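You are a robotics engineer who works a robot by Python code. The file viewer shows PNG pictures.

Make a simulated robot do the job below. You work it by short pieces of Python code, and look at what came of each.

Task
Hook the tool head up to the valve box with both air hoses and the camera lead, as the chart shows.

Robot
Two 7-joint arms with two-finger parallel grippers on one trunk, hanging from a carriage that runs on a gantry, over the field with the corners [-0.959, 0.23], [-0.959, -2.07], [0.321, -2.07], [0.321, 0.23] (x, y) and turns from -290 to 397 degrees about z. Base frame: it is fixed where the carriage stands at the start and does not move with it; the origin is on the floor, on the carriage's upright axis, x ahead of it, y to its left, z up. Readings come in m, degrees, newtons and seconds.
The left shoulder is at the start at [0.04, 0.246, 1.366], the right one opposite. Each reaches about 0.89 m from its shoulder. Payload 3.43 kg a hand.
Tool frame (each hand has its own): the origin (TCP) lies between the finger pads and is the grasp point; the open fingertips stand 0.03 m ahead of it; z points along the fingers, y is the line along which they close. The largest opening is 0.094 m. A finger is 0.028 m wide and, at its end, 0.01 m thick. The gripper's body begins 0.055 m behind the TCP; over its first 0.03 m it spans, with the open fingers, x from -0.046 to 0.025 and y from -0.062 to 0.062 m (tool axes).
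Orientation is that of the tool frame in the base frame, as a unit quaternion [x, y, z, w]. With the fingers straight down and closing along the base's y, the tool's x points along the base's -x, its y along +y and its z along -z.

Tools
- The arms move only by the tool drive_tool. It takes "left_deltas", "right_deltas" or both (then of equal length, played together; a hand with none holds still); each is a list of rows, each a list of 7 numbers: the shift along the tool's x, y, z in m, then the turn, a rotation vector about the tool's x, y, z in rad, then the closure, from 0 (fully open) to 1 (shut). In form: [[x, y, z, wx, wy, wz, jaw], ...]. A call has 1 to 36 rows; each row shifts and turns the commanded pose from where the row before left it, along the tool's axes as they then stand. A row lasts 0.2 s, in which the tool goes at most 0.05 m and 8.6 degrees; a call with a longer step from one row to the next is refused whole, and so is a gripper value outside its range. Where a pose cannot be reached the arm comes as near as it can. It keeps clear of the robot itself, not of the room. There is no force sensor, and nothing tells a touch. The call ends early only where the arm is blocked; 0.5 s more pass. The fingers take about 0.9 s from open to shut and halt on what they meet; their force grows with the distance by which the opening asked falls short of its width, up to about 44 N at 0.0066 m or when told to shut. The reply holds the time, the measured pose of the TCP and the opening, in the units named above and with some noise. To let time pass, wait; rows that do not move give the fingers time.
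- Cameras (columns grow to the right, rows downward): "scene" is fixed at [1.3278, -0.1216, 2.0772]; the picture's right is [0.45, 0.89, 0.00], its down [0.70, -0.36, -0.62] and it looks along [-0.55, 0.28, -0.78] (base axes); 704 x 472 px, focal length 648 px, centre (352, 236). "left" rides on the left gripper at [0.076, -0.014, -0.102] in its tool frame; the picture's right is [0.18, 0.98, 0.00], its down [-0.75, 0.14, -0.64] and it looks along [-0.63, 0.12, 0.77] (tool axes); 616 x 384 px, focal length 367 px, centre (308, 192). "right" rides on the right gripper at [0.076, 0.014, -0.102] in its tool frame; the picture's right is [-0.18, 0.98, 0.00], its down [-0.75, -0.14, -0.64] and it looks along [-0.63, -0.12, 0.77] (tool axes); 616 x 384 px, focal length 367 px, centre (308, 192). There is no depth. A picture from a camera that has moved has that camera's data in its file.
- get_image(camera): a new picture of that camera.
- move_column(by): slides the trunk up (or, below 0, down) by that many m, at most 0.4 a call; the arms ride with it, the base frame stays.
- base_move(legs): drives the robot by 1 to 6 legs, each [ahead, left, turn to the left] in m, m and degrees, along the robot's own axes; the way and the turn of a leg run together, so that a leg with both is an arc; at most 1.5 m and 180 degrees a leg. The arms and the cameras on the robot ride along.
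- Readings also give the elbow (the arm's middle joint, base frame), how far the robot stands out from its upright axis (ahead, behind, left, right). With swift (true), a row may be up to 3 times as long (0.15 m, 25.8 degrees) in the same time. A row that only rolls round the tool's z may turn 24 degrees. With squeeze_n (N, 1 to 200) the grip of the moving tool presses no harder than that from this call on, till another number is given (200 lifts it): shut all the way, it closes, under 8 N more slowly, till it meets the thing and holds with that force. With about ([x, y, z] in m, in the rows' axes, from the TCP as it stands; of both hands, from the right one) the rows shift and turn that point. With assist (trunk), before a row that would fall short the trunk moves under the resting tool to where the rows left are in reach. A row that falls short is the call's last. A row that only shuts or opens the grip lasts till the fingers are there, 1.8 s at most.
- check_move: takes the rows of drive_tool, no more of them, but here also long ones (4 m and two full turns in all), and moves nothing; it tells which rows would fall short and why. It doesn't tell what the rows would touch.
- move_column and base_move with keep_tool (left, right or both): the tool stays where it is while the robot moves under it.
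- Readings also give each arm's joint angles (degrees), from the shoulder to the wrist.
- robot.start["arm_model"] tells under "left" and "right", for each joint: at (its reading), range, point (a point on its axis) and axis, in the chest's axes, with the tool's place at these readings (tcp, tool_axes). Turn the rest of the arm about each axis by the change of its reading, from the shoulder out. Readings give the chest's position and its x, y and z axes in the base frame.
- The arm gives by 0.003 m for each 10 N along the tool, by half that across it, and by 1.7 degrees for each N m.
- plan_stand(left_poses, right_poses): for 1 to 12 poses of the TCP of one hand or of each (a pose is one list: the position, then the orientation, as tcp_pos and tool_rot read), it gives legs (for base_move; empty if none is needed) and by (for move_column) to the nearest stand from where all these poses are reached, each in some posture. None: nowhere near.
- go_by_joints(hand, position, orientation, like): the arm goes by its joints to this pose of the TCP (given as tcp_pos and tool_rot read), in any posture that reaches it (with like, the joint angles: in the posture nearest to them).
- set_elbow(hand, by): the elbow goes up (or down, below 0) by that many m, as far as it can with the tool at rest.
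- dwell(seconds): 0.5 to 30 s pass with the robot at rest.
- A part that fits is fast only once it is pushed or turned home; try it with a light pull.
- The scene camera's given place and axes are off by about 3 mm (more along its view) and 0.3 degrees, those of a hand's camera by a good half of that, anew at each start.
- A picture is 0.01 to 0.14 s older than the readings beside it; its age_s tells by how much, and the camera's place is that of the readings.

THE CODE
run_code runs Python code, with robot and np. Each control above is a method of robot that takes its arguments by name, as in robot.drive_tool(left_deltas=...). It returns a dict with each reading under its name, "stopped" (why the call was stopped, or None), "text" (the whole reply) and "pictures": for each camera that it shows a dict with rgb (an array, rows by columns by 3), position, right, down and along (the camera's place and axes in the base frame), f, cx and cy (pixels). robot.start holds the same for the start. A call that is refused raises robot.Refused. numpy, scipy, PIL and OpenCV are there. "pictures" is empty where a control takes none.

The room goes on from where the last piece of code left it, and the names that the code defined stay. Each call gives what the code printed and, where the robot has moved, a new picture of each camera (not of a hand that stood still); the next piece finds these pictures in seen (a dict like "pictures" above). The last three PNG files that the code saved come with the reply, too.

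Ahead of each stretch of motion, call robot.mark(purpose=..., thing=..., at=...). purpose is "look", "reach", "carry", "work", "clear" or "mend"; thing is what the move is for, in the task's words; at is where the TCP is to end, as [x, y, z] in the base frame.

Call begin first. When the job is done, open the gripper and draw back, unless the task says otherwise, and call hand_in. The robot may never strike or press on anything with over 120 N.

Request:
begin()

```text
The code runs in /workdir/runs/start0.
clock: 0.0
left_tcp_pos: [0.6459, 0.2455, 1.2931]
left_tool_rot: [0.0, 1.0, 0.0, 0.001]
left_gripper_width: 0.0938
left_joint angles: [120.7, 5.4, -144.1, 41.4, -83.6, 56.9, 113.7]
left_elbow: [0.3448, 0.2588, 1.5198]
right_tcp_pos: [0.3917, 0.0019, 1.2939]
right_tool_rot: [0.0, 1.0, 0.0, 0.0]
right_gripper_width: 0.0938
right_joint angles: [136.3, 10.1, -107.8, 106.6, -67.4, 41.0, -172.5]
right_elbow: [0.2811, -0.2746, 1.6033]
trunk travel left (down, up): [-0.519, 0.262]
robot x, y, heading: [0.0002, -0.0015, 0.0]
stands out: [0.697, 0.094, 0.338, 0.343]
chest position: [0.0002, 0.001, 1.3656]
chest axes: [[1.0, 0.0, 0.0], [0.0, 1.0, 0.0], [0.0, 0.0, 1.0]]
at 0 s; pictures: scene, right, left
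```

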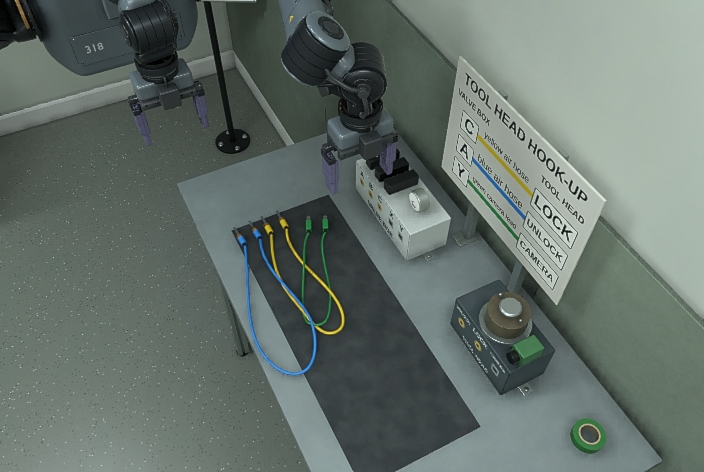

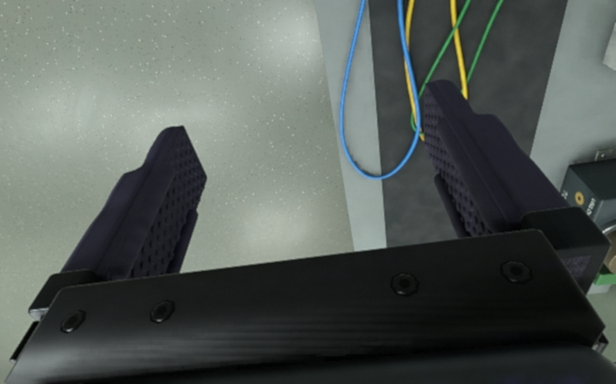

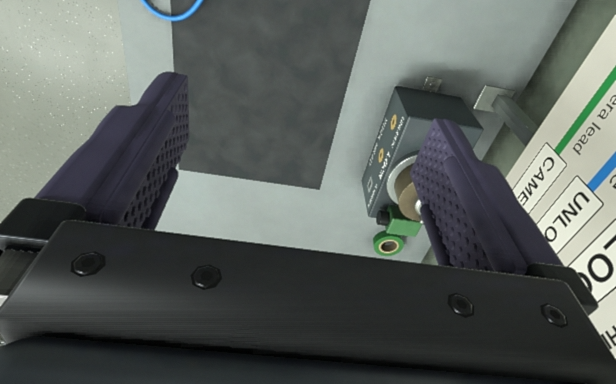

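```python
from PIL import Image
import json
st=robot.start
print(st.keys())
print(st['text'])
print(st['arm_model'])
for k,v in st['pictures'].items():
    print(k,{a:(b if a!='rgb' else b.shape) for a,b in v.items()})
def crop(p,box,s,name):
    im=Image.fromarray(p['rgb'] if isinstance(p,dict) else p).crop(box)
    im=im.resize((int(im.width*s),int(im.height*s)),Image.BICUBIC); im.save(name)
sc=st['pictures']['scene']
crop(sc,(330,130,470,280),7,'a.png')
crop(sc,(430,260,570,410),7,'b.png')
crop(sc,(210,190,370,390),5.5,'c.png')
```

```text
dict_keys(['stopped', 'text', 'clock', 'left_tcp_pos', 'left_tool_rot', 'left_gripper_width', 'left_joint angles', 'left_elbow', 'right_tcp_pos', 'right_tool_rot', 'right_gripper_width', 'right_joint angles', 'right_elbow', 'trunk travel left (down, up)', 'robot x, y, heading', 'stands out', 'chest position', 'chest axes', 'pictures', 'arm_model'])
clock: 0.0
left_tcp_pos: [0.6459, 0.2455, 1.2931]
left_tool_rot: [0.0, 1.0, 0.0, 0.001]
left_gripper_width: 0.0938
left_joint angles: [120.7, 5.4, -144.1, 41.4, -83.6, 56.9, 113.7]
left_elbow: [0.3448, 0.2588, 1.5198]
right_tcp_pos: [0.3917, 0.0019, 1.2939]
right_tool_rot: [0.0, 1.0, 0.0, 0.0]
right_gripper_width: 0.0938
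right_joint angles: [136.3, 10.1, -107.8, 106.6, -67.4, 41.0, -172.5]
right_elbow: [0.2811, -0.2746, 1.6033]
trunk travel left (down, up): [-0.519, 0.262]
robot x, y, heading: [0.0002, -0.0015, 0.0]
stands out: [0.697, 0.094, 0.338, 0.343]
chest position: [0.0002, 0.001, 1.3656]
chest axes: [[1.0, 0.0, 0.0], [0.0, 1.0, 0.0], [0.0, 0.0, 1.0]]
{'left': {'at': [120.7, 5.4, -144.09, 41.35, -83.65, 56.87, 113.73], 'range': [[-66.0, 170.0], [-23.0, 147.0], [-147.0, 147.0], [2.0, 144.0], [-84.0, 84.0], [-115.0, 115.0], [-172.0, 172.0]], 'point': [[0.04, 0.1732, 0.0], [0.04, 0.2462, 0.0], [0.127, 0.2557, 0.0517], [0.3444, 0.2598, 0.1513], [0.6194, 0.1863, 0.1606], [0.6457, 0.2462, 0.1179], [0.6458, 0.2462, 0.0629]], 'axis': [[0.0, -1.0, 0.0], [-0.5106, 0.0, 0.8598], [-0.856, -0.0941, -0.5083], [0.2339, 0.8063, -0.5433], [-0.2195, -0.5005, -0.8374], [-0.9155, 0.4024, -0.0006], [-0.0006, 0.0002, 1.0]], 'slides': [False, False, False, False, False, False, False], 'tcp': [0.6458, 0.2461, -0.0721], 'tool_axes': [[-1.0, 0.0, -0.0006], [0.0, 1.0, -0.0002], [0.0006, -0.0002, -1.0]]}, 'right': {'at': [136.27, 10.11, -107.83, 106.58, -67.4, 40.98, -172.46], 'range': [[-66.0, 170.0], [-23.0, 147.0], [-147.0, 147.0], [2.0, 144.0], [-84.0, 84.0], [-115.0, 115.0], [-172.0, 172.0]], 'point': [[0.04, -0.1732, 0.0], [0.04, -0.2462, 0.0], [0.1092, -0.264, 0.0723], [0.2811, -0.2763, 0.2382], [0.3409, -0.0048, 0.1766], [0.3917, 0.0019, 0.1176], [0.3917, 0.0019, 0.0626]], 'axis': [[0.0, -1.0, 0.0], [0.7226, 0.0, -0.6913], [0.6805, -0.1755, 0.7114], [-0.6507, 0.3015, 0.6969], [0.7484, 0.0992, 0.6558], [-0.1314, 0.9913, 0.0], [0.0001, 0.0, -1.0]], 'slides': [False, False, False, False, False, False, False], 'tcp': [0.3917, 0.0019, -0.0724], 'tool_axes': [[-1.0, -0.0001, -0.0001], [-0.0001, 1.0, 0.0],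 [0.0001, 0.0, -1.0]]}}
scene {'position': array([ 1.3278, -0.1216,  2.0772]), 'right': array([0.4535, 0.8913, 0.    ]), 'down': array([ 0.6982, -0.3553, -0.6216]), 'along': array([-0.554 ,  0.2819, -0.7833]), 'f': 648.4, 'cx': 352.0, 'cy': 236.0, 'age_s': 0.055, 'rgb': (472, 704, 3)}
right {'position': array([0.3157, 0.0157, 1.3971]), 'right': array([1.848e-01, 9.828e-01, 3.000e-04]), 'down': array([ 0.7543, -0.1421,  0.641 ]), 'along': array([ 0.6299, -0.1182, -0.7675]), 'f': 366.6, 'cx': 308.0, 'cy': 192.0, 'age_s': 0.032, 'rgb': (384, 616, 3)}
left {'position': array([0.5694, 0.2309, 1.3971]), 'right': array([-1.839e-01,  9.829e-01,  1.000e-04]), 'down': array([0.7527, 0.1408, 0.6431]), 'along': array([ 0.6322,  0.1184, -0.7658]), 'f': 366.6, 'cx': 308.0, 'cy': 192.0, 'age_s': 0.034, 'rgb': (384, 616, 3)}
at 0 s; pictures: a.png, b.png, c.png
```

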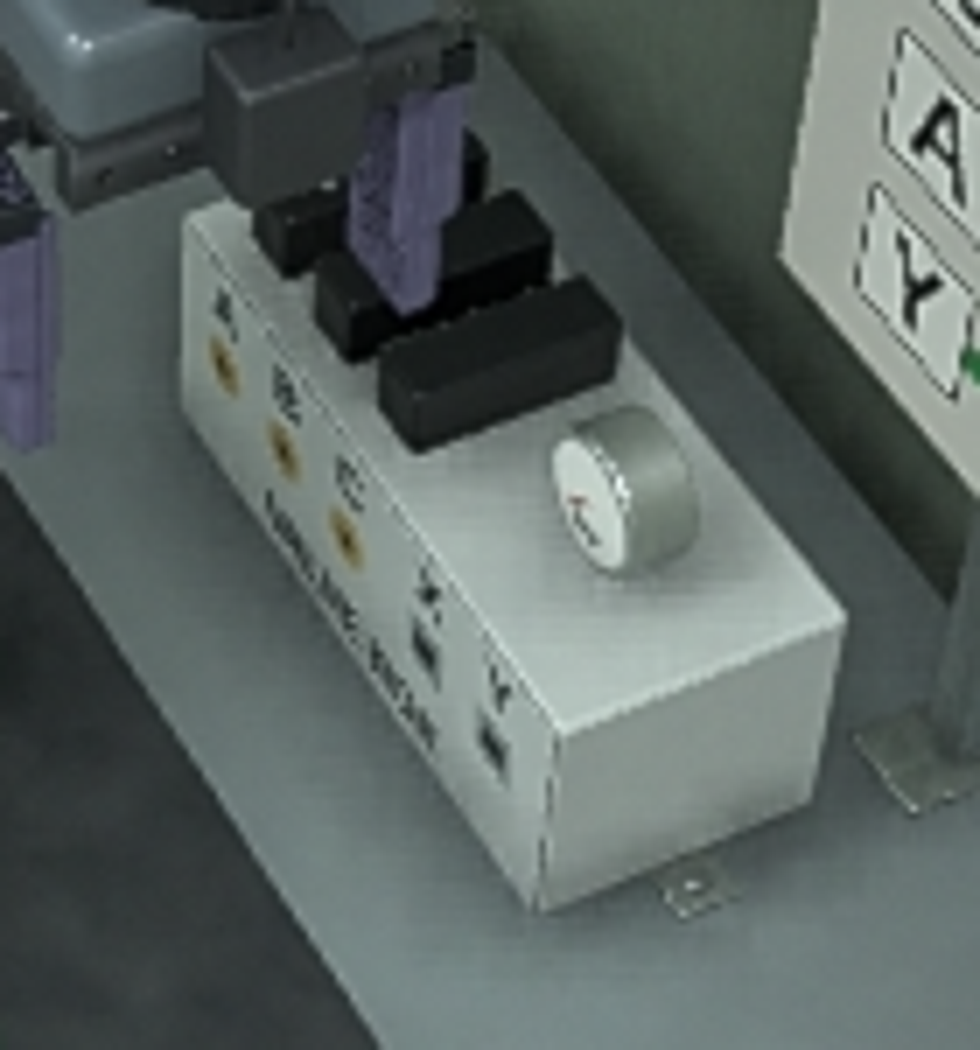

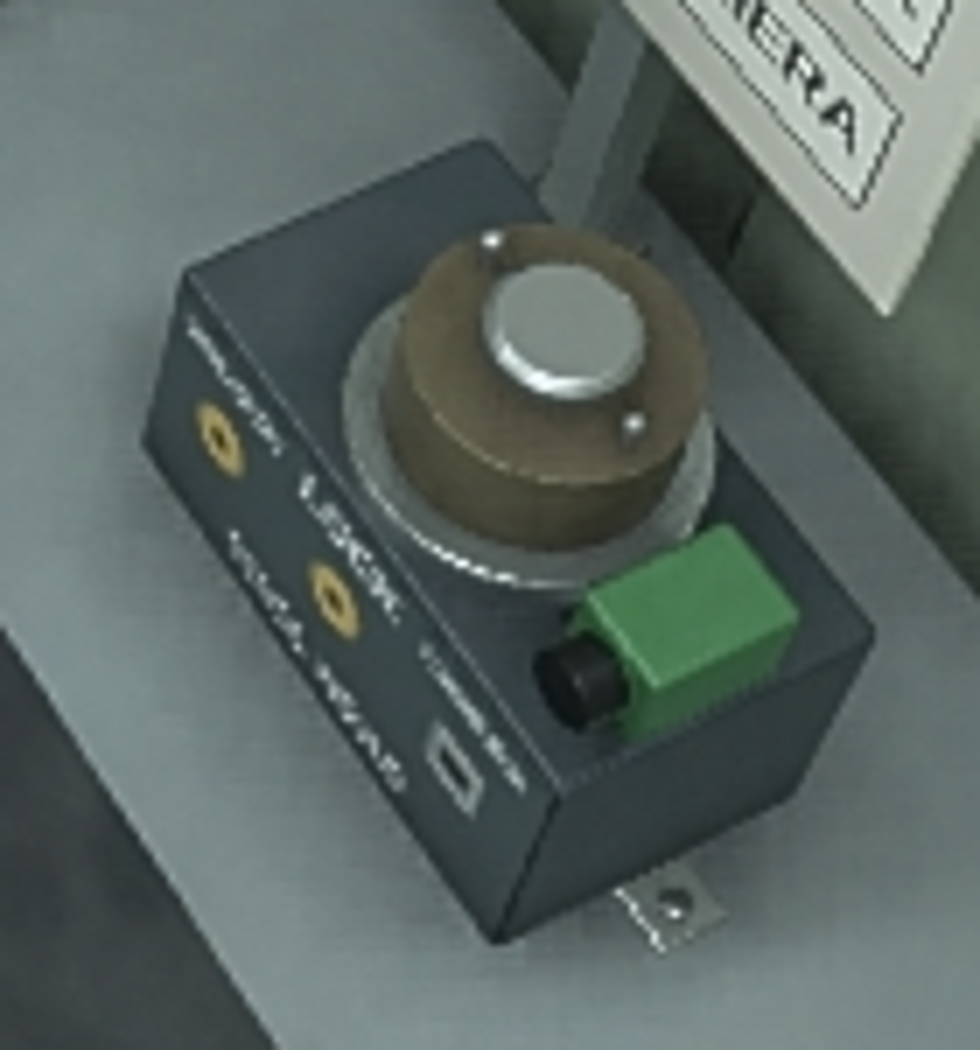

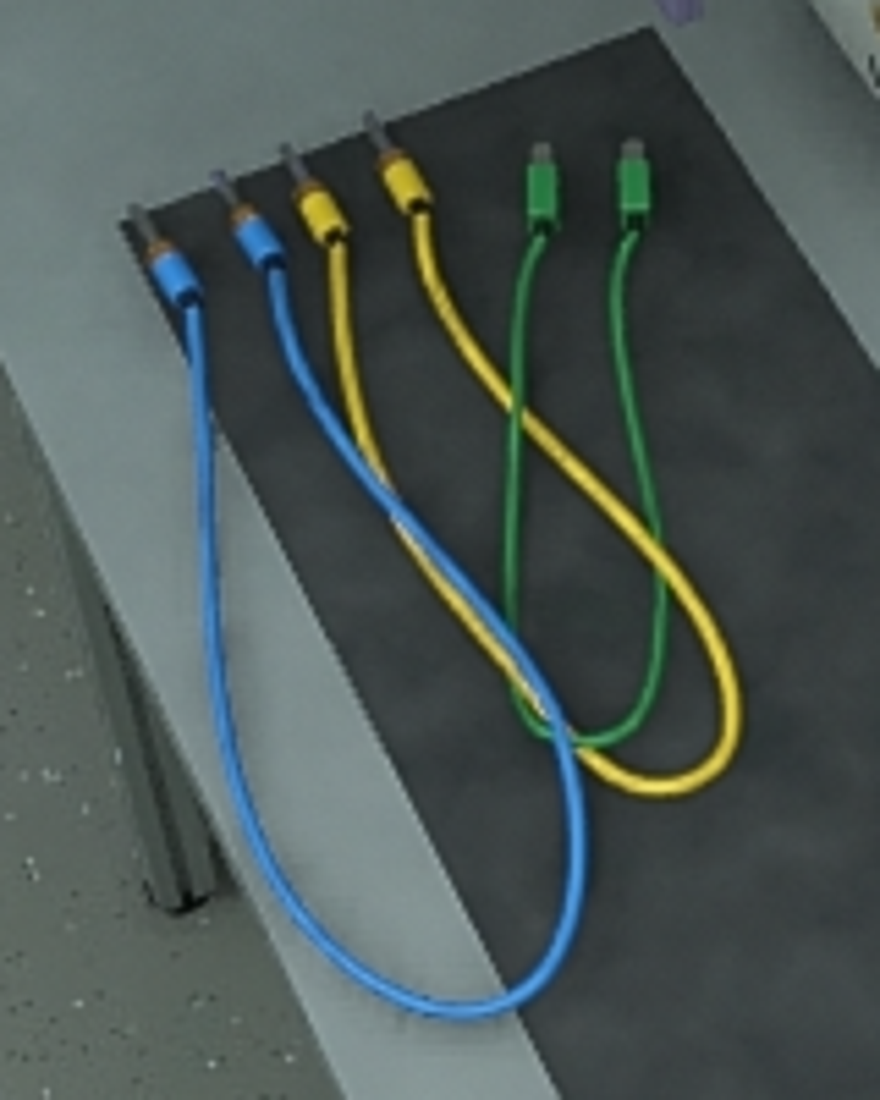

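```python
L0=st['pictures']['left'];R0=st['pictures']['right']
crop(L0,(300,0,616,280),4,'a.png')
crop(R0,(316,0,616,280),4,'b.png')
crop(sc,(430,50,620,310),5,'c.png')
```

```text
at 0 s; pictures: a.png, b.png, c.png
```

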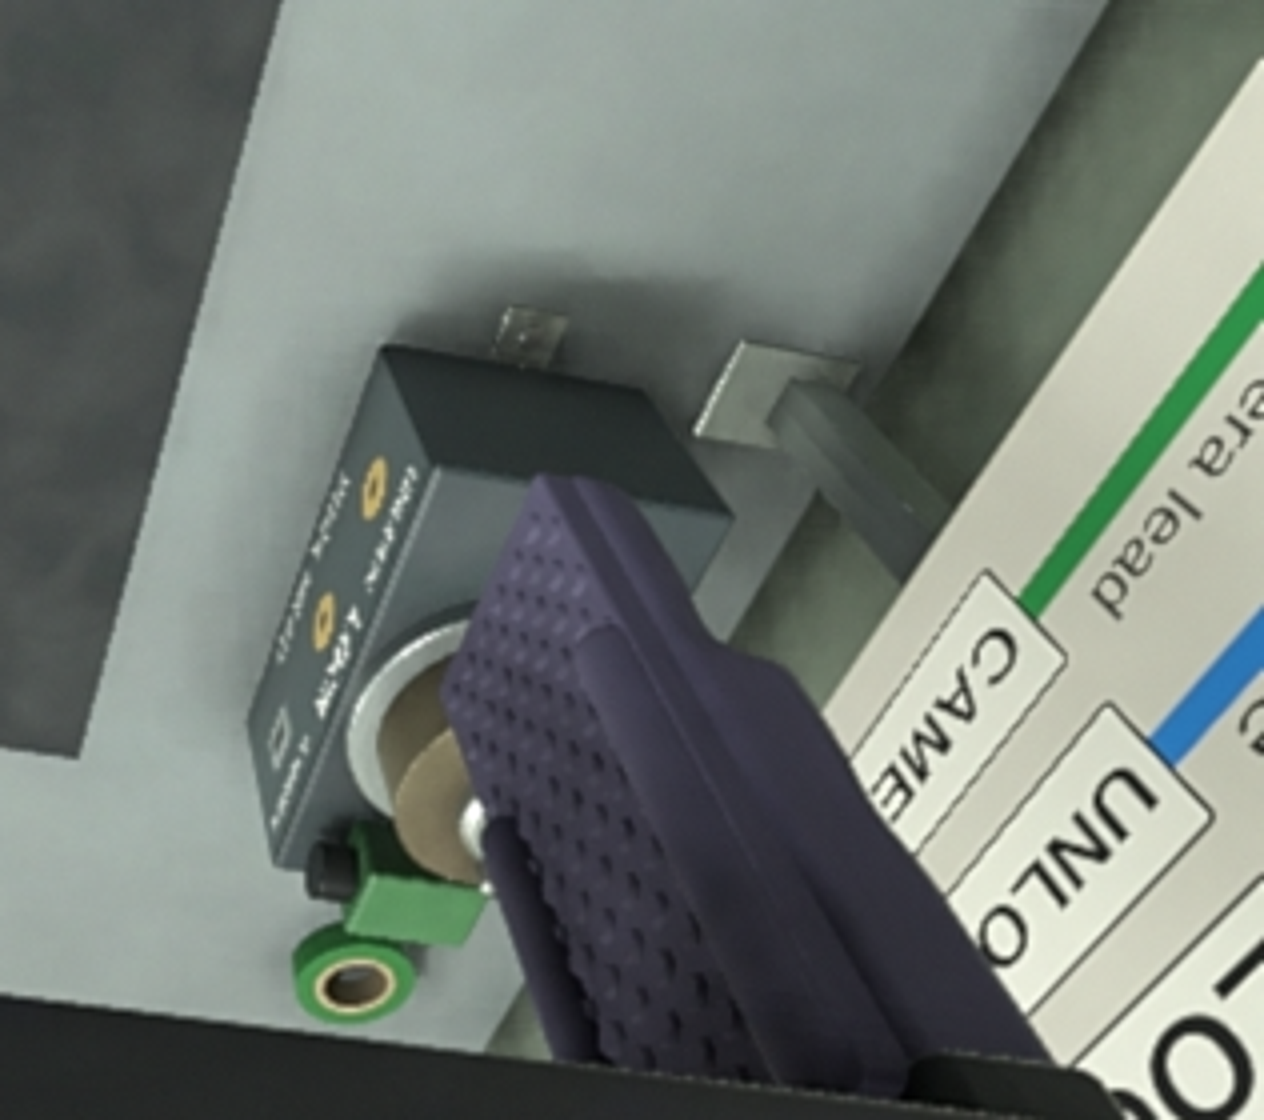

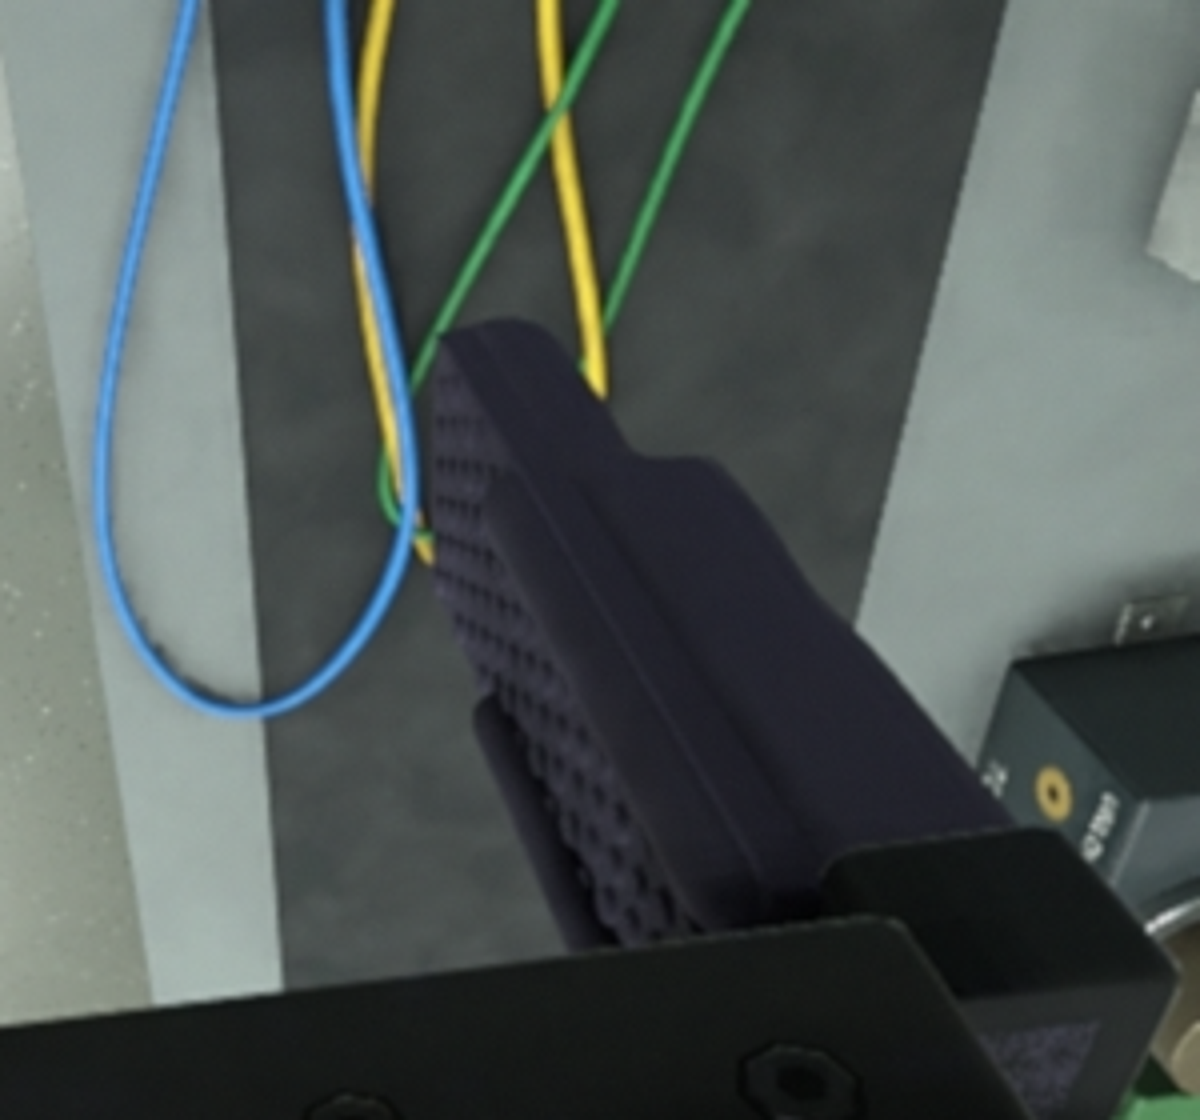

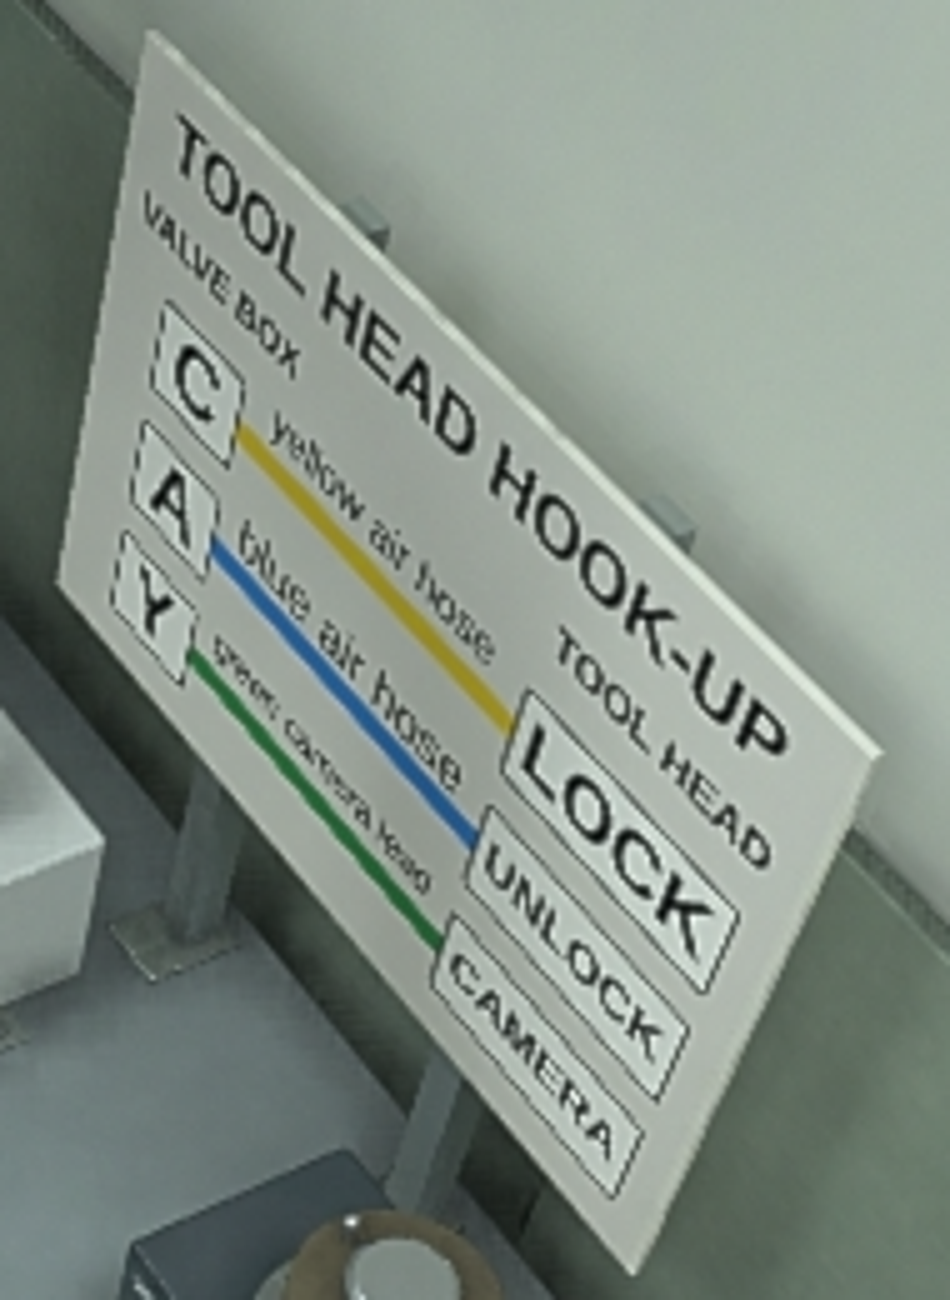

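```python
def ray(p,u,v):
    d=np.array(p['along'])+np.array(p['right'])*(u-p['cx'])/p['f']+np.array(p['down'])*(v-p['cy'])/p['f']
    return np.array(p['position']),d/np.linalg.norm(d)
def tri(*obs):
    A=np.zeros((3,3));b=np.zeros(3);rs=[ray(*o) for o in obs]
    for o,d in rs:
        M=np.eye(3)-np.outer(d,d);A+=M;b+=M@o
    x=np.linalg.solve(A,b)
    return x,[float(np.linalg.norm(np.cross(x-o,d))) for o,d in rs]
def onz(p,u,v,z):
    o,d=ray(p,u,v);return o+d*(z-o[2])/d[2]
def proj(p,x):
    q=np.array(x)-p['position'];a=q@p['along']
    return np.array([p['cx']+p['f']*(q@p['right'])/a,p['cy']+p['f']*(q@p['down'])/a])
np.set_printoptions(precision=4,suppress=True,linewidth=160)
S=lambda X,Y:(sc,430+X/7,260+Y/7)
Lf=lambda X,Y:(L0,300+X/4,Y/4)
Rt=lambda X,Y:(R0,316+X/4,Y/4)
print('matcorner',tri((sc,480,427),Lf(80,758)))
print('unlock',tri(S(220,438),Lf(374,489),Rt(1053,793)))
print('lock',tri(S(334,599),Lf(324,621)))
print('cam',tri(S(455,770),Lf(281,740)))
print('head front-left-top',tri(S(187,272),Lf(437,468),Rt(1140,803)))
print('head front-left-bot',tri(S(143,440),Lf(383,347),Rt(1013,661)))
print('head front-right-top',tri(S(562,792),Lf(277,862)))
print('head front-right-bot',tri(S(497,944),Lf(248,718)))
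print('head back-left-top',tri(S(483,138),Lf(733,515)))
print('valve corner bot',tri((sc,330+537/7,130+910/7),Rt(1148,252)))
```

```text
matcorner (array([1.0017, 0.3299, 0.8582]), [0.005690072742550639, 0.005690072742550536])
unlock (array([0.8112, 0.4006, 0.9151]), [0.005368746249601245, 0.004199587100950248, 0.0013360217463387317])
lock (array([0.8712, 0.4008, 0.9129]), [0.00474303923825348, 0.004743039238253481])
cam (array([0.9322, 0.4011, 0.9134]), [0.005198592800282914, 0.005198592800282993])
head front-left-top (array([0.7787, 0.4027, 0.9581]), [0.004634330569790451, 0.004536577740122254, 0.000995426475719021])
head front-left-bot (array([0.7781, 0.4024, 0.8632]), [0.0057104256055715485, 0.004246778383799386, 0.0015577807406207983])
head front-right-top (array([0.9646, 0.4042, 0.9544]), [0.004529482185001734, 0.004529482185001766])
head front-right-bot (array([0.9645, 0.4035, 0.858 ]), [0.003998031294196219, 0.003998031294196239])
head back-left-top (array([0.7771, 0.509 , 0.956 ]), [0.004833084395492846, 0.004833084395492839])
valve corner bot (array([0.5902, 0.3985, 0.8659]), [0.003210683690282329, 0.003210683690282285])
at 0 s; pictures: none, as the robot has not moved
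```

```python
C=lambda X,Y:(sc,210+X/5.5,190+Y/5.5)
zt=0.86
for n,(tip,a,b) in dict(b1=((134,207),(163,258),(191,298)),b2=((219,173),(245,220),(273,263)),y1=((285,146),(310,195),(336,236)),y2=((368,113),(395,163),(420,205)),g1=((541,143),(542,165),(543,228)),g2=((632,140),(633,160),(636,223))).items():
    P=[onz(*C(*q),zt+0.009) for q in (tip,a,b)]
    d=P[0]-P[2]
    print(n,P,np.degrees(np.arctan2(d[1],d[0])),np.linalg.norm(d))
def ony(p,u,v,y):
    o,d=ray(p,u,v);return o+d*(y-o[1])/d[1]
A_=lambda X,Y:(sc,330+X/7,130+Y/7)
for n,q in dict(A=(224,364),B=(284,451),C=(346,539),X=(425,651),Y=(492,746),tl=(187,215),bl=(183,402),tr=(562,737),br=(537,910)).items():
    print(n,ony(*A_(*q),0.404))
for n,q in dict(unl=(220,438),lock=(334,599),cam=(455,770),tl=(187,272),bl=(143,440),tr=(562,792),br=(497,944)).items():
    print(n,ony(*S(*q),0.406))
for q in [(177,184),(327,134),(661,460),(310,471),(232,230),(329,195),(480,427)]:
    print(q,onz(sc,*q,zt))
blue=[(191,298),(203,420),(210,600),(225,750),(280,890),(370,980),(465,1013),(545,975),(578,870),(565,740),(500,630),(400,515),(310,390),(273,263)]
yel=[(336,236),(345,380),(400,520),(480,640),(570,740),(660,788),(725,750),(725,660),(660,555),(520,415),(440,300),(420,205)]
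grn=[(543,228),(520,330),(513,500),(510,640),(530,720),(580,745),(640,715),(662,610),(645,480),(618,310),(636,223)]
import matplotlib; matplotlib.use('Agg'); import matplotlib.pyplot as plt
plt.figure(figsize=(12,7))
for c,pts in (('b',blue),('y',yel),('g',grn)):
    P=np.array([onz(*C(*q),zt+0.004) for q in pts]);print(c,np.linalg.norm(np.diff(P,axis=0),axis=1).sum());plt.plot(P[:,0],P[:,1],c)
plt.plot([.35,.59],[.4,.4],'k');plt.plot([.778,.965],[.4,.4],'k');plt.axis('equal');plt.grid();plt.savefig('a.png')
```

```text
b1 [array([0.3222, 0.0729, 0.869 ]), array([0.3547, 0.074 , 0.869 ]), array([0.3806, 0.0769, 0.869 ])] -176.0730600889988 0.05857661190232238
b2 [array([0.321, 0.113, 0.869]), array([0.351 , 0.1134, 0.869 ]), array([0.3788, 0.1153, 0.869 ])] -177.7388884115782 0.05785101528801631
y1 [array([0.3197, 0.1448, 0.869 ]), array([0.3508, 0.144 , 0.869 ]), array([0.3773, 0.1453, 0.869 ])] -179.50570174196747 0.05759195312573501
y2 [array([0.3186, 0.1851, 0.869 ]), array([0.3508, 0.1844, 0.869 ]), array([0.3778, 0.1847, 0.869 ])] 179.63847389547988 0.05927805222494878
g1 [array([0.3695, 0.2466, 0.869 ]), array([0.3813, 0.2417, 0.869 ]), array([0.414 , 0.2272, 0.869 ])] 156.45295335122862 0.048469279583041286
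g2 [array([0.3863, 0.2833, 0.869 ]), array([0.3969, 0.2787, 0.869 ]), array([0.4298, 0.2645, 0.869 ])] 156.62186821039958 0.047422847452750376
A [0.3498 0.404  0.895 ]
B [0.3954 0.404  0.8938]
C [0.441  0.404  0.8936]
X [0.4971 0.404  0.8934]
Y [0.5429 0.404  0.8932]
tl [0.3204 0.404  0.9433]
bl [0.3184 0.404  0.8448]
tr [0.5823 0.404  0.9422]
br [0.5792 0.404  0.8451]
unl [0.8011 0.406  0.8897]
lock [0.8625 0.406  0.8896]
cam [0.9244 0.406  0.8896]
tl [0.771  0.406  0.9401]
bl [0.7688 0.406  0.8402]
tr [0.9602 0.406  0.9398]
br [0.9599 0.406  0.8421]
(177, 184) [ 0.1124 -0.0057  0.86  ]
(327, 134) [0.1181 0.4172 0.86  ]
(661, 460) [1.2099 0.5905 0.86  ]
(310, 471) [ 0.9291 -0.0065  0.86  ]
(232, 230) [0.319  0.0666 0.86  ]
(329, 195) [0.3229 0.3246 0.86  ]
(480, 427) [1.0018 0.3232 0.86  ]
Traceback (most recent call last):
  File "code4", line 20, in <module>
    import matplotlib; matplotlib.use('Agg'); import matplotlib.pyplot as plt
    ^^^^^^^^^^^^^^^^^
ModuleNotFoundError: No module named 'matplotlib'
at 0 s; pictures: none, as the robot has not moved
```

```python
cab={}
for c,pts in (('b',blue),('y',yel),('g',grn)):
    P=np.array([onz(*C(*q),zt+0.004) for q in pts]);cab[c]=P;print(c,np.linalg.norm(np.diff(P,axis=0),axis=1).sum());print(P[:,:2].round(3).tolist())
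from scipy.spatial.transform import Rotation as Rot
# finger shape in tool frame
Rl=Rot.from_quat(st['left_tool_rot']).as_matrix();pl=np.array(st['left_tcp_pos'])
for q in [(540,475),(440,690),(490,820),(575,650),(610,630),(590,1050),(820,1080),(500,560)]:
    o,d=ray(*Lf(*q));o=Rl.T@(o-pl);d=Rl.T@d
    print(q,o+d*(0.0469-o[1])/d[1])
import itertools
from fractions import Fraction
def sig(pq,i,s):
    p,q=pq
    return (p+s*q,q) if i!=1 else (p,q-s*p)
def cn(p,q):
    p,q=abs(p),abs(q);n=0
    while q: n+=p//q;p,q=q,p%q
    return n
res=[]
rank=dict(C=0,Y=1,LOCK=2,CAM=3)
for ya in (('C','LOCK'),('LOCK','C')):
  for ga in (('Y','CAM'),('CAM','Y')):
    dest=dict(y1=ya[0],y2=ya[1],g1=ga[0],g2=ga[1])
    for perm in itertools.permutations(dest):
      for held in [None]+list(perm[1:]):
        order=['y1','y2','g1','g2'];pq=(-3,4);moved=set()
        if held:
            i=order.index(held)
            while i>0: pq=sig(pq,i-1,-1);order[i-1],order[i]=order[i],order[i-1];i-=1
        for e in perm:
            i=order.index(e)
            while i<3 and (order[i+1] not in moved or rank[dest[order[i+1]]]<rank[dest[e]]):
                pq=sig(pq,i,1);order[i+1],order[i]=order[i],order[i+1];i+=1
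            moved.add(e)
        res.append((cn(*pq),pq,held,[(e,dest[e]) for e in perm]))
for r in sorted(res,key=lambda r:(r[0],r[2] is not None))[:30]:print(r)
crop(sc,(285,270,350,345),14,'a.png');crop(R0,(395,70,445,155),12,'b.png')
```

```text
b 0.7971545473421237
[[0.377, 0.078], [0.44, 0.059], [0.525, 0.029], [0.592, 0.009], [0.659, 0.005], [0.709, 0.021], [0.738, 0.047], [0.737, 0.08], [0.703, 0.109], [0.648, 0.129], [0.591, 0.127], [0.521, 0.113], [0.445, 0.105], [0.375, 0.116]]
y 0.6704248834134159
[[0.373, 0.146], [0.447, 0.12], [0.523, 0.112], [0.591, 0.118], [0.649, 0.131], [0.685, 0.153], [0.681, 0.183], [0.644, 0.201], [0.587, 0.2], [0.497, 0.178], [0.426, 0.173], [0.374, 0.186]]
g 0.5518212379112458
[[0.41, 0.229], [0.457, 0.197], [0.535, 0.158], [0.597, 0.129], [0.634, 0.121], [0.653, 0.133], [0.652, 0.16], [0.611, 0.189], [0.551, 0.211], [0.466, 0.239], [0.426, 0.266]]
(540, 475) [0.0169 0.0469 0.0236]
(440, 690) [-0.01    0.0469  0.024 ]
(490, 820) [-0.0094  0.0469  0.0022]
(575, 650) [0.0108 0.0469 0.0027]
(610, 630) [ 0.0155  0.0469 -0.0009]
(590, 1050) [-0.0073  0.0469 -0.028 ]
(820, 1080) [ 0.0134  0.0469 -0.0469]
(500, 560) [0.0069 0.0469 0.0239]
(1, (1, -1), None, [('y1', 'LOCK'), ('g1', 'CAM'), ('y2', 'C'), ('g2', 'Y')])
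(1, (-1, 1), 'g1', [('y2', 'LOCK'), ('g2', 'CAM'), ('y1', 'C'), ('g1', 'Y')])
(1, (-1, 1), 'g1', [('y2', 'LOCK'), ('g2', 'CAM'), ('g1', 'Y'), ('y1', 'C')])
(1, (1, 1), 'g2', [('y1', 'C'), ('g1', 'CAM'), ('g2', 'Y'), ('y2', 'LOCK')])
(1, (1, 1), 'g1', [('y2', 'C'), ('g2', 'CAM'), ('g1', 'Y'), ('y1', 'LOCK')])
(1, (-1, 1), 'g2', [('y1', 'LOCK'), ('g1', 'CAM'), ('y2', 'C'), ('g2', 'Y')])
(1, (-1, 1), 'g2', [('y1', 'LOCK'), ('g1', 'CAM'), ('g2', 'Y'), ('y2', 'C')])
(3, (-3, 1), None, [('y1', 'C'), ('y2', 'LOCK'), ('g1', 'Y'), ('g2', 'CAM')])
(3, (-3, 1), None, [('y1', 'C'), ('g1', 'Y'), ('y2', 'LOCK'), ('g2', 'CAM')])
(3, (3, -1), None, [('y2', 'LOCK'), ('g1', 'Y'), ('g2', 'CAM'), ('y1', 'C')])
(3, (3, -1), None, [('g1', 'Y'), ('y2', 'LOCK'), ('g2', 'CAM'), ('y1', 'C')])
(3, (3, -1), None, [('g2', 'CAM'), ('y1', 'C'), ('y2', 'LOCK'), ('g1', 'Y')])
(3, (3, -1), None, [('g2', 'CAM'), ('y1', 'C'), ('g1', 'Y'), ('y2', 'LOCK')])
(3, (-1, -3), None, [('y1', 'C'), ('g1', 'CAM'), ('y2', 'LOCK'), ('g2', 'Y')])
(3, (-1, -3), None, [('y1', 'C'), ('g1', 'CAM'), ('g2', 'Y'), ('y2', 'LOCK')])
(3, (-1, -3), None, [('y1', 'C'), ('g2', 'Y'), ('g1', 'CAM'), ('y2', 'LOCK')])
(3, (1, 3), None, [('g1', 'CAM'), ('y2', 'LOCK'), ('g2', 'Y'), ('y1', 'C')])
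(3, (1, 3), None, [('g1', 'CAM'), ('g2', 'Y'), ('y2', 'LOCK'), ('y1', 'C')])
(3, (-1, -3), None, [('g2', 'Y'), ('y1', 'C'), ('y2', 'LOCK'), ('g1', 'CAM')])
(3, (1, 3), None, [('g2', 'Y'), ('g1', 'CAM'), ('y2', 'LOCK'), ('y1', 'C')])
(3, (-1, -3), None, [('y1', 'LOCK'), ('g1', 'Y'), ('y2', 'C'), ('g2', 'CAM')])
(3, (-1, -3), None, [('y2', 'C'), ('g1', 'Y'), ('g2', 'CAM'), ('y1', 'LOCK')])
(3, (-1, -3), None, [('g1', 'Y'), ('y1', 'LOCK'), ('y2', 'C'), ('g2', 'CAM')])
(3, (-1, -3), None, [('g1', 'Y'), ('y2', 'C'), ('y1', 'LOCK'), ('g2', 'CAM')])
(3, (1, 3), None, [('g2', 'CAM'), ('y1', 'LOCK'), ('g1', 'Y'), ('y2', 'C')])
(3, (1, 3), None, [('g2', 'CAM'), ('g1', 'Y'), ('y1', 'LOCK'), ('y2', 'C')])
(3, (1, 3), None, [('g2', 'CAM'), ('g1', 'Y'), ('y2', 'C'), ('y1', 'LOCK')])
(3, (3, -1), None, [('y1', 'LOCK'), ('g1', 'CAM'), ('g2', 'Y'), ('y2', 'C')])
(3, (3, -1), None, [('y1', 'LOCK'), ('g2', 'Y'), ('g1', 'CAM'), ('y2', 'C')])
(3, (3, -1), None, [('g1', 'CAM'), ('y1', 'LOCK'), ('y2', 'C'), ('g2', 'Y')])
at 0 s; pictures: a.png, b.png
```

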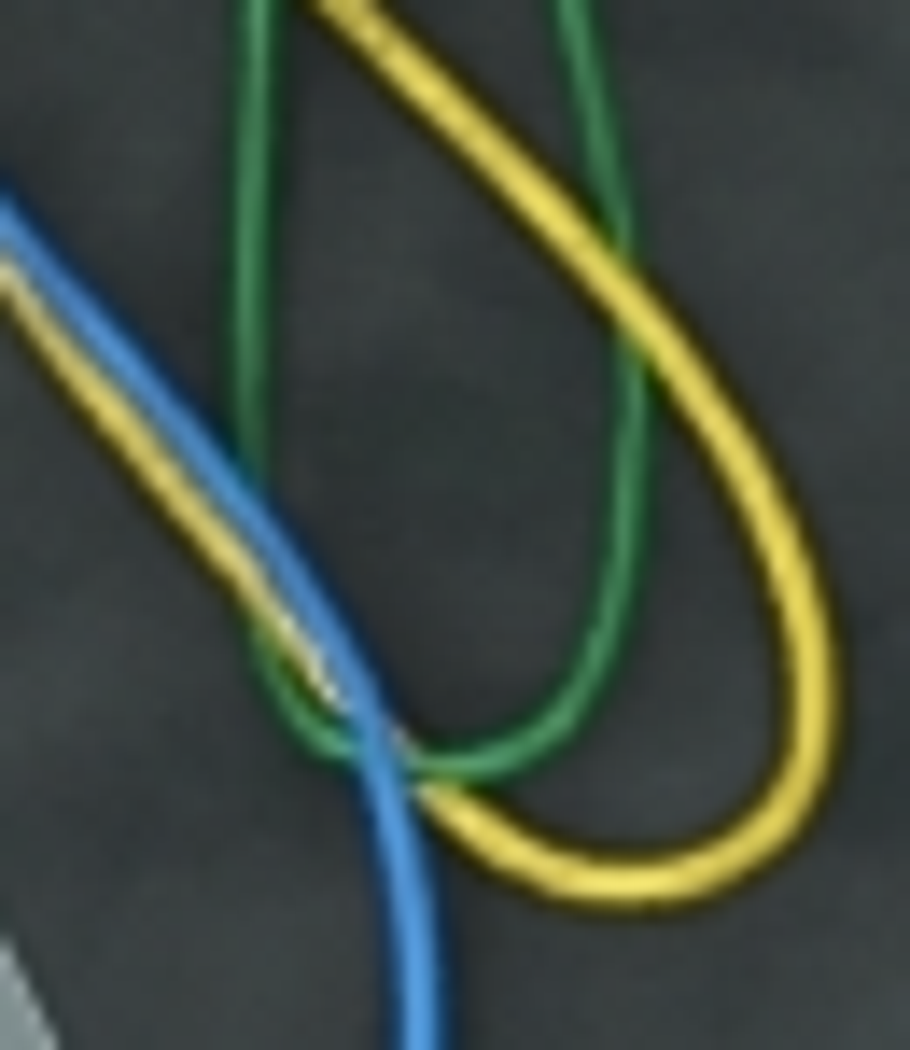

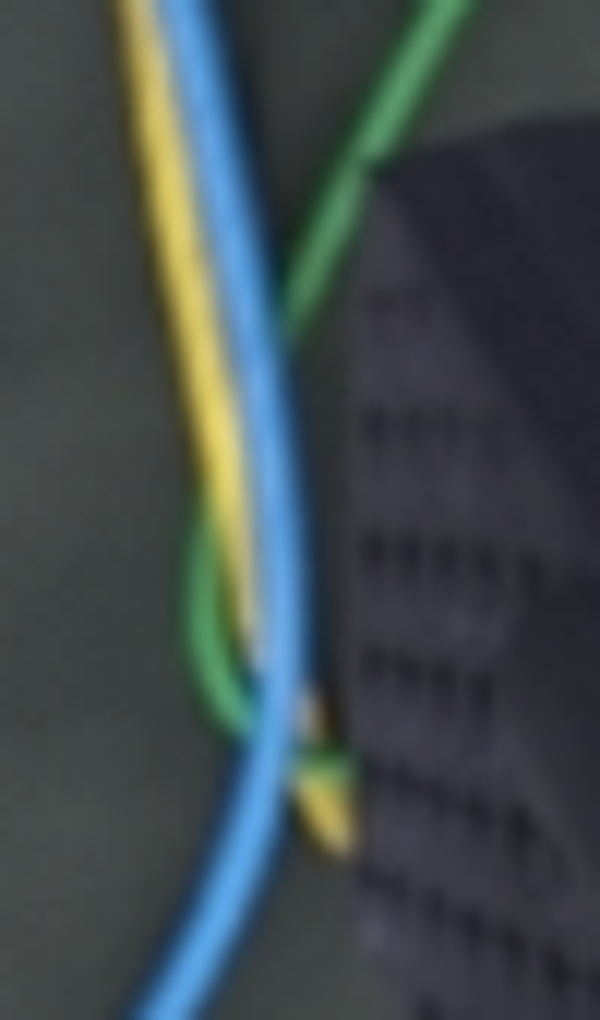

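```python
from scipy.optimize import least_squares
AM=st['arm_model']
def rodr(a,t):
    K=np.array([[0,-a[2],a[1]],[a[2],0,-a[0]],[-a[1],a[0],0]]);return np.eye(3)+np.sin(t)*K+(1-np.cos(t))*K@K
MD={}
for h in('left','right'):
    m=AM[h];ax=np.array(m['axis']);ax/=np.linalg.norm(ax,axis=1)[:,None]
    MD[h]=dict(at=np.radians(m['at']),rng=np.radians(m['range']),pt=np.array(m['point']),ax=ax,tcp=np.array(m['tcp']),R=np.array(m['tool_axes']).T)
def fk(h,q,full=False):
    m=MD[h];R=np.eye(3);t=np.zeros(3);pts=[];axs=[]
    for i in range(7):
        pts.append(R@m['pt'][i]+t);axs.append(R@m['ax'][i])
        Ri=rodr(m['ax'][i],q[i]-m['at'][i]);ti=m['pt'][i]-Ri@m['pt'][i]
        t=R@ti+t;R=R@Ri
    p=R@m['tcp']+t;Rt_=R@m['R']
    return (p,Rt_,np.array(pts),np.array(axs)) if full else (p,Rt_)
def ik(h,p,R,q0,n=60):
    m=MD[h];lo,hi=m['rng'].T;mid=(lo+hi)/2;hw=(hi-lo)/2;q=np.clip(q0,lo,hi).copy()
    for it in range(n):
        pp,RR,pts,axs=fk(h,q,True)
        e=np.r_[p-pp,0.3*Rot.from_matrix(R@RR.T).as_rotvec()]
        J=np.vstack([np.cross(axs,pp-pts).T,0.3*axs.T])
        Ji=J.T@np.linalg.inv(J@J.T+1e-4*np.eye(6))
        g=-((q-mid)/hw)**5*0.25*(it<n-8)
        dq=Ji@e+(np.eye(7)-Ji@J)@g
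        s=np.abs(dq).max()
        if s>0.3:dq*=0.3/s
        q=np.clip(q+dq,lo,hi)
    pp,RR=fk(h,q);err=np.linalg.norm(p-pp)+0.3*np.linalg.norm(Rot.from_matrix(R@RR.T).as_rotvec())
    return q,err,np.degrees(np.minimum(q-lo,hi-q).min())
def ori(hd,tilt=20):
    hd=np.radians(hd);t=np.radians(tilt);hh=np.array([np.cos(hd),np.sin(hd),0]);ez=np.array([0,0,1.])
    z=np.sin(t)*hh-np.cos(t)*ez;x=-(np.cos(t)*hh+np.sin(t)*ez)
    return np.c_[x,np.cross(z,x),z]
def tochest(stand,p,R):
    Rz=Rot.from_euler('z',stand[2],degrees=True).as_matrix()
    return Rz.T@(np.array(p)-[stand[0],stand[1],stand[3]]),Rz.T@R
rs=np.random.RandomState(0)
def best(h,stand,p,R,tries=5):
    pc,Rc=tochest(stand,p,R);m=MD[h];out=(-99,None)
    seeds=[np.radians([40,40,-40,80,0,0,s]) for s in(-100,0,100)]+[m['at']]+[rs.uniform(*m['rng'].T) for _ in range(tries-4)]
    for s in seeds:
        q,e,mg=ik(h,pc,Rc,s,40)
        if e<0.002 and mg>out[0]:out=(mg,q)
    return out
KP=dict(b1=([.372,.075,.885],ori(184)),y2=([.372,.185,.885],ori(180)),g2=([.42,.27,.885],ori(156)),A=([.35,.37,.935],ori(90)),Y=([.543,.37,.935],ori(90)),UN=([.806,.37,.935],ori(90)),CAM=([.928,.37,.935],ori(90)))
import time;t0=time.time()
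for h,stand in [('left',(0,0,0,1.366)),('left',(.15,0,0,1.3)),('left',(.3,0,0,1.3)),('left',(.3,0,-20,1.3)),('right',(0,0,0,1.366)),('right',(.15,0.1,0,1.3)),('right',(.3,0,30,1.3)),('right',(.32,-.1,60,1.3)),('right',(.32,-.12,90,1.3)),('left',(.32,-.12,90,1.3))]:
    print(h,stand)
    for k,(p,R) in KP.items():
        mg,q=best(h,stand,p,R)
        print('   ',k,round(mg),None if q is None else np.degrees(q).round(0))
print(time.time()-t0)
crop(sc,(0,0,260,170),4,'a.png')
```

```text
left (0, 0, 0, 1.366)
    b1 17 [  77.   16. -114.   86.  -67.    9.  -16.]
    y2 15 [  78.   30. -115.   92.  -69.    6.  -29.]
    g2 10 [  80.   31. -118.   82.  -74.    5.  -63.]
    A 7 [ -13.   14.    6.  120.  -17. -108.  103.]
    Y 12 [  21.   16.   -5.   82.  -17. -103.  105.]
    UN -99 None
    CAM -99 None
left (0.15, 0, 0, 1.3)
    b1 18 [  81.   21. -115.  122.  -66.   -2.   12.]
    y2 14 [  81.   41. -116.  128.  -70.   -5.   -6.]
    g2 9 [  87.   47. -121.  122.  -75.   -4.  -40.]
    A -99 None
    Y 4 [ 100.   51. -126.  115.  -80.  -15. -117.]
    UN 21 [ 54.   7. -23.  38.  63. -93.  35.]
    CAM -99 None
left (0.3, 0, 0, 1.3)
    b1 7 [  72.   12. -119.  137.  -67.  -21.   35.]
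    y2 -99 None
    g2 1 [  75.   52. -124.  143.  -77.  -23.  -23.]
    A -99 None
    Y 2 [-61. 137.  18. 142. -60. -24. -96.]
    UN 8 [  98.   40. -124.   89.  -76.   -7. -130.]
    CAM 11 [  39.   14.   -7.   65.  -20. -104.  106.]
left (0.3, 0, -20, 1.3)
    b1 0 [  63.   21. -119.  144.  -68.  -35.   49.]
    y2 -99 None
    g2 -99 None
    A -99 None
    Y -99 None
    UN 5 [ 90. -18. 112. 111.  50.  -1. -70.]
    CAM 8 [  98.   58. -126.   77.  -76.   -5. -140.]
right (0, 0, 0, 1.366)
    b1 12 [  74.  -11. -113.   60.  -72.   15.  -21.]
    y2 -99 None
    g2 -99 None
    A -99 None
    Y -99 None
    UN -99 None
    CAM -99 None
right (0.15, 0.1, 0, 1.3)
    b1 19 [  83.   10. -115.  115.  -65.    2.   10.]
    y2 16 [  81.   -7. -112.   99.  -66.    7.   16.]
    g2 11 [  75.  -12. -104.   81.  -68.    4.   27.]
    A 3 [  3. -20. -72.  95.  25. -97. -41.]
    Y 3 [ 70. -20. -87.  59. -68. -16.  72.]
    UN -99 None
    CAM -99 None
right (0.3, 0, 30, 1.3)
    b1 18 [  70.    3. -112.  126.  -65.  -19.   53.]
    y2 16 [  71.   -7. -107.  107.  -65.  -10.   50.]
    g2 16 [  70.   -7. -102.   94.  -63.  -11.   61.]
    A 2 [ 11. -21. -72.  89.  -6. -93.  19.]
    Y 15 [ 74.  -8. -93.  82. -68. -24. 114.]
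    UN 21 [ 77.  -2. -88.  44. -63.  -5.  73.]
    CAM -99 None
right (0.32, -0.1, 60, 1.3)
    b1 21 [  68.   13. -106.  123.  -63.  -23.   68.]
    y2 23 [  72.    7. -102.  105.  -61.  -13.   62.]
    g2 23 [ 71.  10. -97.  95. -61. -15.  73.]
    A 6 [ 68. -16. -85.  70. -78. -40. 137.]
    Y 14 [ 75.  11. -90.  85. -70. -27. 127.]
    UN 20 [ 74.  30. -82.  67. -64. -14.  91.]
    CAM 22 [ 45.  -1.  18.  56.  -4. -85. -40.]
right (0.32, -0.12, 90, 1.3)
    b1 8 [ 56.  37. -98. 136. -65. -39.  81.]
    y2 21 [ 63.  38. -93. 123. -62. -25.  74.]
    g2 23 [ 61.  44. -87. 116. -61. -26.  84.]
    A 15 [  18.    4.  -40.  104.   12. -100.   29.]
    Y 15 [   4.   -4.    2.  115.  -18. -100.   15.]
    UN 23 [ 45.  76. -57.  97. -61. -16. 102.]
    CAM 25 [ 45.  78. -55.  77. -59.  -5.  84.]
left (0.32, -0.12, 90, 1.3)
    b1 -99 None
    y2 1 [  91.  -22. -122.   89.  -77.    8.  -71.]
    g2 -99 None
    A 15 [  25.    0.  -50.   97.   21. -100.   29.]
    Y -99 None
    UN -99 None
    CAM -99 None
16.693816900253296
at 0 s; pictures: a.png
```

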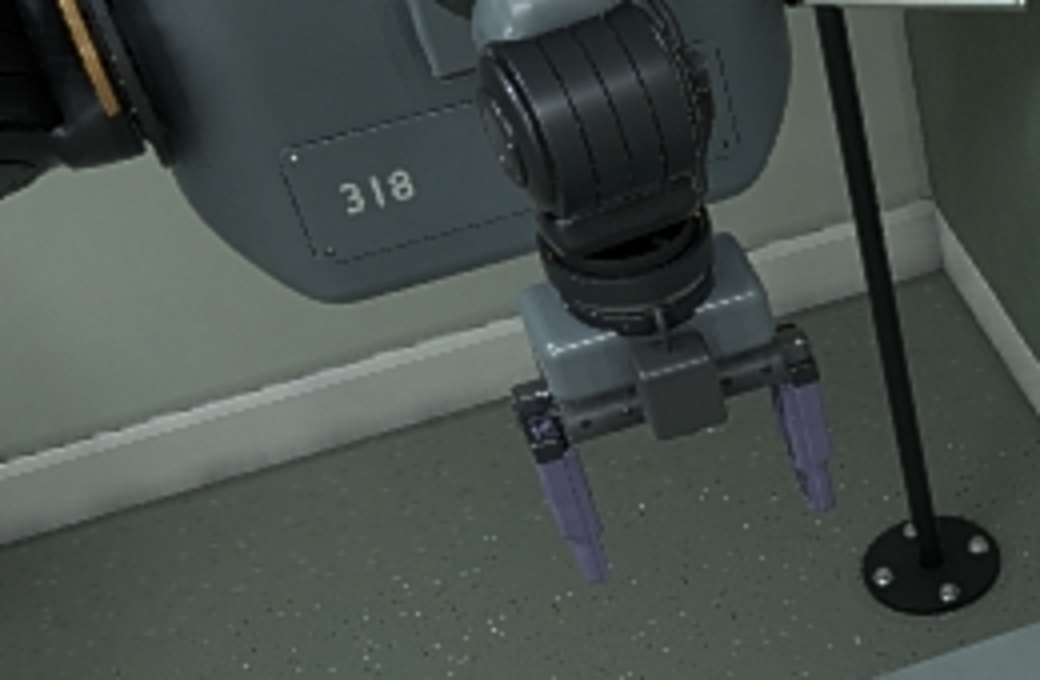

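```python
for xx in (0.06,0.09,0.12):
    o,d=ray(sc,85,76);print(o+d*(xx-o[0])/d[0])
for q in [(460,56),(606,200),(556,305),(441,167)]: print('chart',ony(sc,*q,0.55))
o=onz(sc,232,141,0);print('pole',o)
KP=dict(b1=([.372,.075,.885],ori(184)),b1u=([.40,.075,.97],ori(184)),y2=([.372,.185,.885],ori(180)),g2=([.42,.27,.885],ori(156)),A=([.35,.38,.935],ori(90)),Ap=([.35,.31,.97],ori(90)),C=([.44,.38,.935],ori(90)),Y=([.543,.38,.935],ori(90)),UN=([.806,.38,.935],ori(90)),CAM=([.928,.38,.935],ori(90)))
out=[]
for hd in (65,75,85,95,105):
  for y in (-0.2,-0.15,-0.1):
    for z in (1.25,1.31,1.366):
      stand=(0.31,y,hd,z);ms=[]
      for k,(p,R) in KP.items():
        pc,Rc=tochest(stand,p,R);q,e,mg=ik('right',pc,Rc,np.radians([65,30,-90,100,-62,-25,90]),45)
        ms.append(round(mg) if e<0.002 else -99)
      out.append((min(ms),stand,ms))
for o in sorted(out,reverse=True)[:15]:print(o)
```

```text
[ 0.06   -0.1181  1.2025]
[ 0.09   -0.1181  1.2232]
[ 0.12   -0.1182  1.2439]
chart [0.4743 0.55   1.3018]
chart [0.8994 0.55   1.3045]
chart [0.8963 0.55   0.9895]
chart [0.4678 0.55   0.9876]
pole [-0.8934  0.3855  0.    ]
(8, (0.31, -0.15, 75, 1.31), [21, 9, 24, 25, 8, 8, 12, 16, 23, 24])
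(8, (0.31, -0.15, 65, 1.31), [23, 15, 23, 24, 8, 8, 13, 16, 23, 17])
(8, (0.31, -0.15, 65, 1.25), [19, 10, 24, 24, 8, 9, 12, 15, 19, 21])
(8, (0.31, -0.2, 85, 1.366), [26, 16, 26, 29, 17, 8, 16, 20, 29, 25])
(8, (0.31, -0.2, 85, 1.31), [22, 10, 24, 26, 9, 8, 12, 16, 24, 25])
(8, (0.31, -0.2, 75, 1.31), [23, 17, 24, 25, 12, 8, 13, 16, 23, 16])
(8, (0.31, -0.2, 75, 1.25), [21, 12, 24, 24, 8, 9, 11, 14, 19, 20])
(7, (0.31, -0.1, 65, 1.366), [22, 14, 24, 26, 13, 7, 14, 18, 27, 28])
(7, (0.31, -0.1, 65, 1.31), [19, 7, 23, 24, 8, 7, 12, 16, 23, 23])
(7, (0.31, -0.15, 75, 1.366), [24, 15, 25, 27, 16, 7, 15, 19, 28, 28])
(7, (0.31, -0.2, 95, 1.366), [23, 9, 28, 31, 11, 7, 14, 20, 33, 33])
(6, (0.31, -0.1, 75, 1.366), [23, 8, 25, 27, 8, 6, 12, 18, 28, 29])
(6, (0.31, -0.15, 85, 1.366), [23, 9, 26, 29, 9, 6, 13, 19, 30, 31])
(3, (0.31, -0.2, 85, 1.25), [14, 5, 23, 23, 8, 3, 11, 14, 19, 20])
(2, (0.31, -0.15, 75, 1.25), [13, 3, 24, 24, 8, 2, 11, 14, 19, 20])
at 0 s; pictures: none, as the robot has not moved
```

```python
for i in range(4):
    r=robot.get_image(camera='right');p=r['pictures']['right']
    print(list(r.keys()) if i==0 else '',r.get('right_tcp_pos'),p['position'],p['along'],p['right'],p['age_s'])
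print(r['text'])
def avgimg(cam,n=6):
    ps=[robot.get_image(camera=cam)['pictures'][cam] for _ in range(n)]
    p=dict(ps[-1]);p['rgb']=np.clip(np.mean([q['rgb'].astype(float) for q in ps],0)+.5,0,255).astype(np.uint8)
    for k in('position','right','down','along'):p[k]=np.mean([q[k] for q in ps],0)
    p['sd']=np.std([q['position'] for q in ps],0)
    return p
V={}
V['s0']=avgimg('scene',8);V['r0']=avgimg('right');V['l0']=avgimg('left')
print(V['r0']['sd'],V['r0']['position'],V['l0']['position'])
crop(V['s0'],(220,200,345,260),9,'a.png');crop(V['r0'],(0,0,616,384),2,'b.png')
```

```text
['stopped', 'text', 'taken', 'pictures'] None [0.3157 0.0157 1.3971] [ 0.6299 -0.1182 -0.7675] [0.1848 0.9828 0.0003] 0.032
 None [0.3157 0.0157 1.3971] [ 0.6299 -0.1182 -0.7675] [0.1848 0.9828 0.0003] 0.032
 None [0.3157 0.0157 1.3971] [ 0.6299 -0.1182 -0.7675] [0.1848 0.9828 0.0003] 0.032
 None [0.3157 0.0157 1.3971] [ 0.6299 -0.1182 -0.7675] [0.1848 0.9828 0.0003] 0.032
taken
[0. 0. 0.] [0.3157 0.0157 1.3971] [0.5694 0.2309 1.3971]
at 0 s; pictures: a.png, b.png
```

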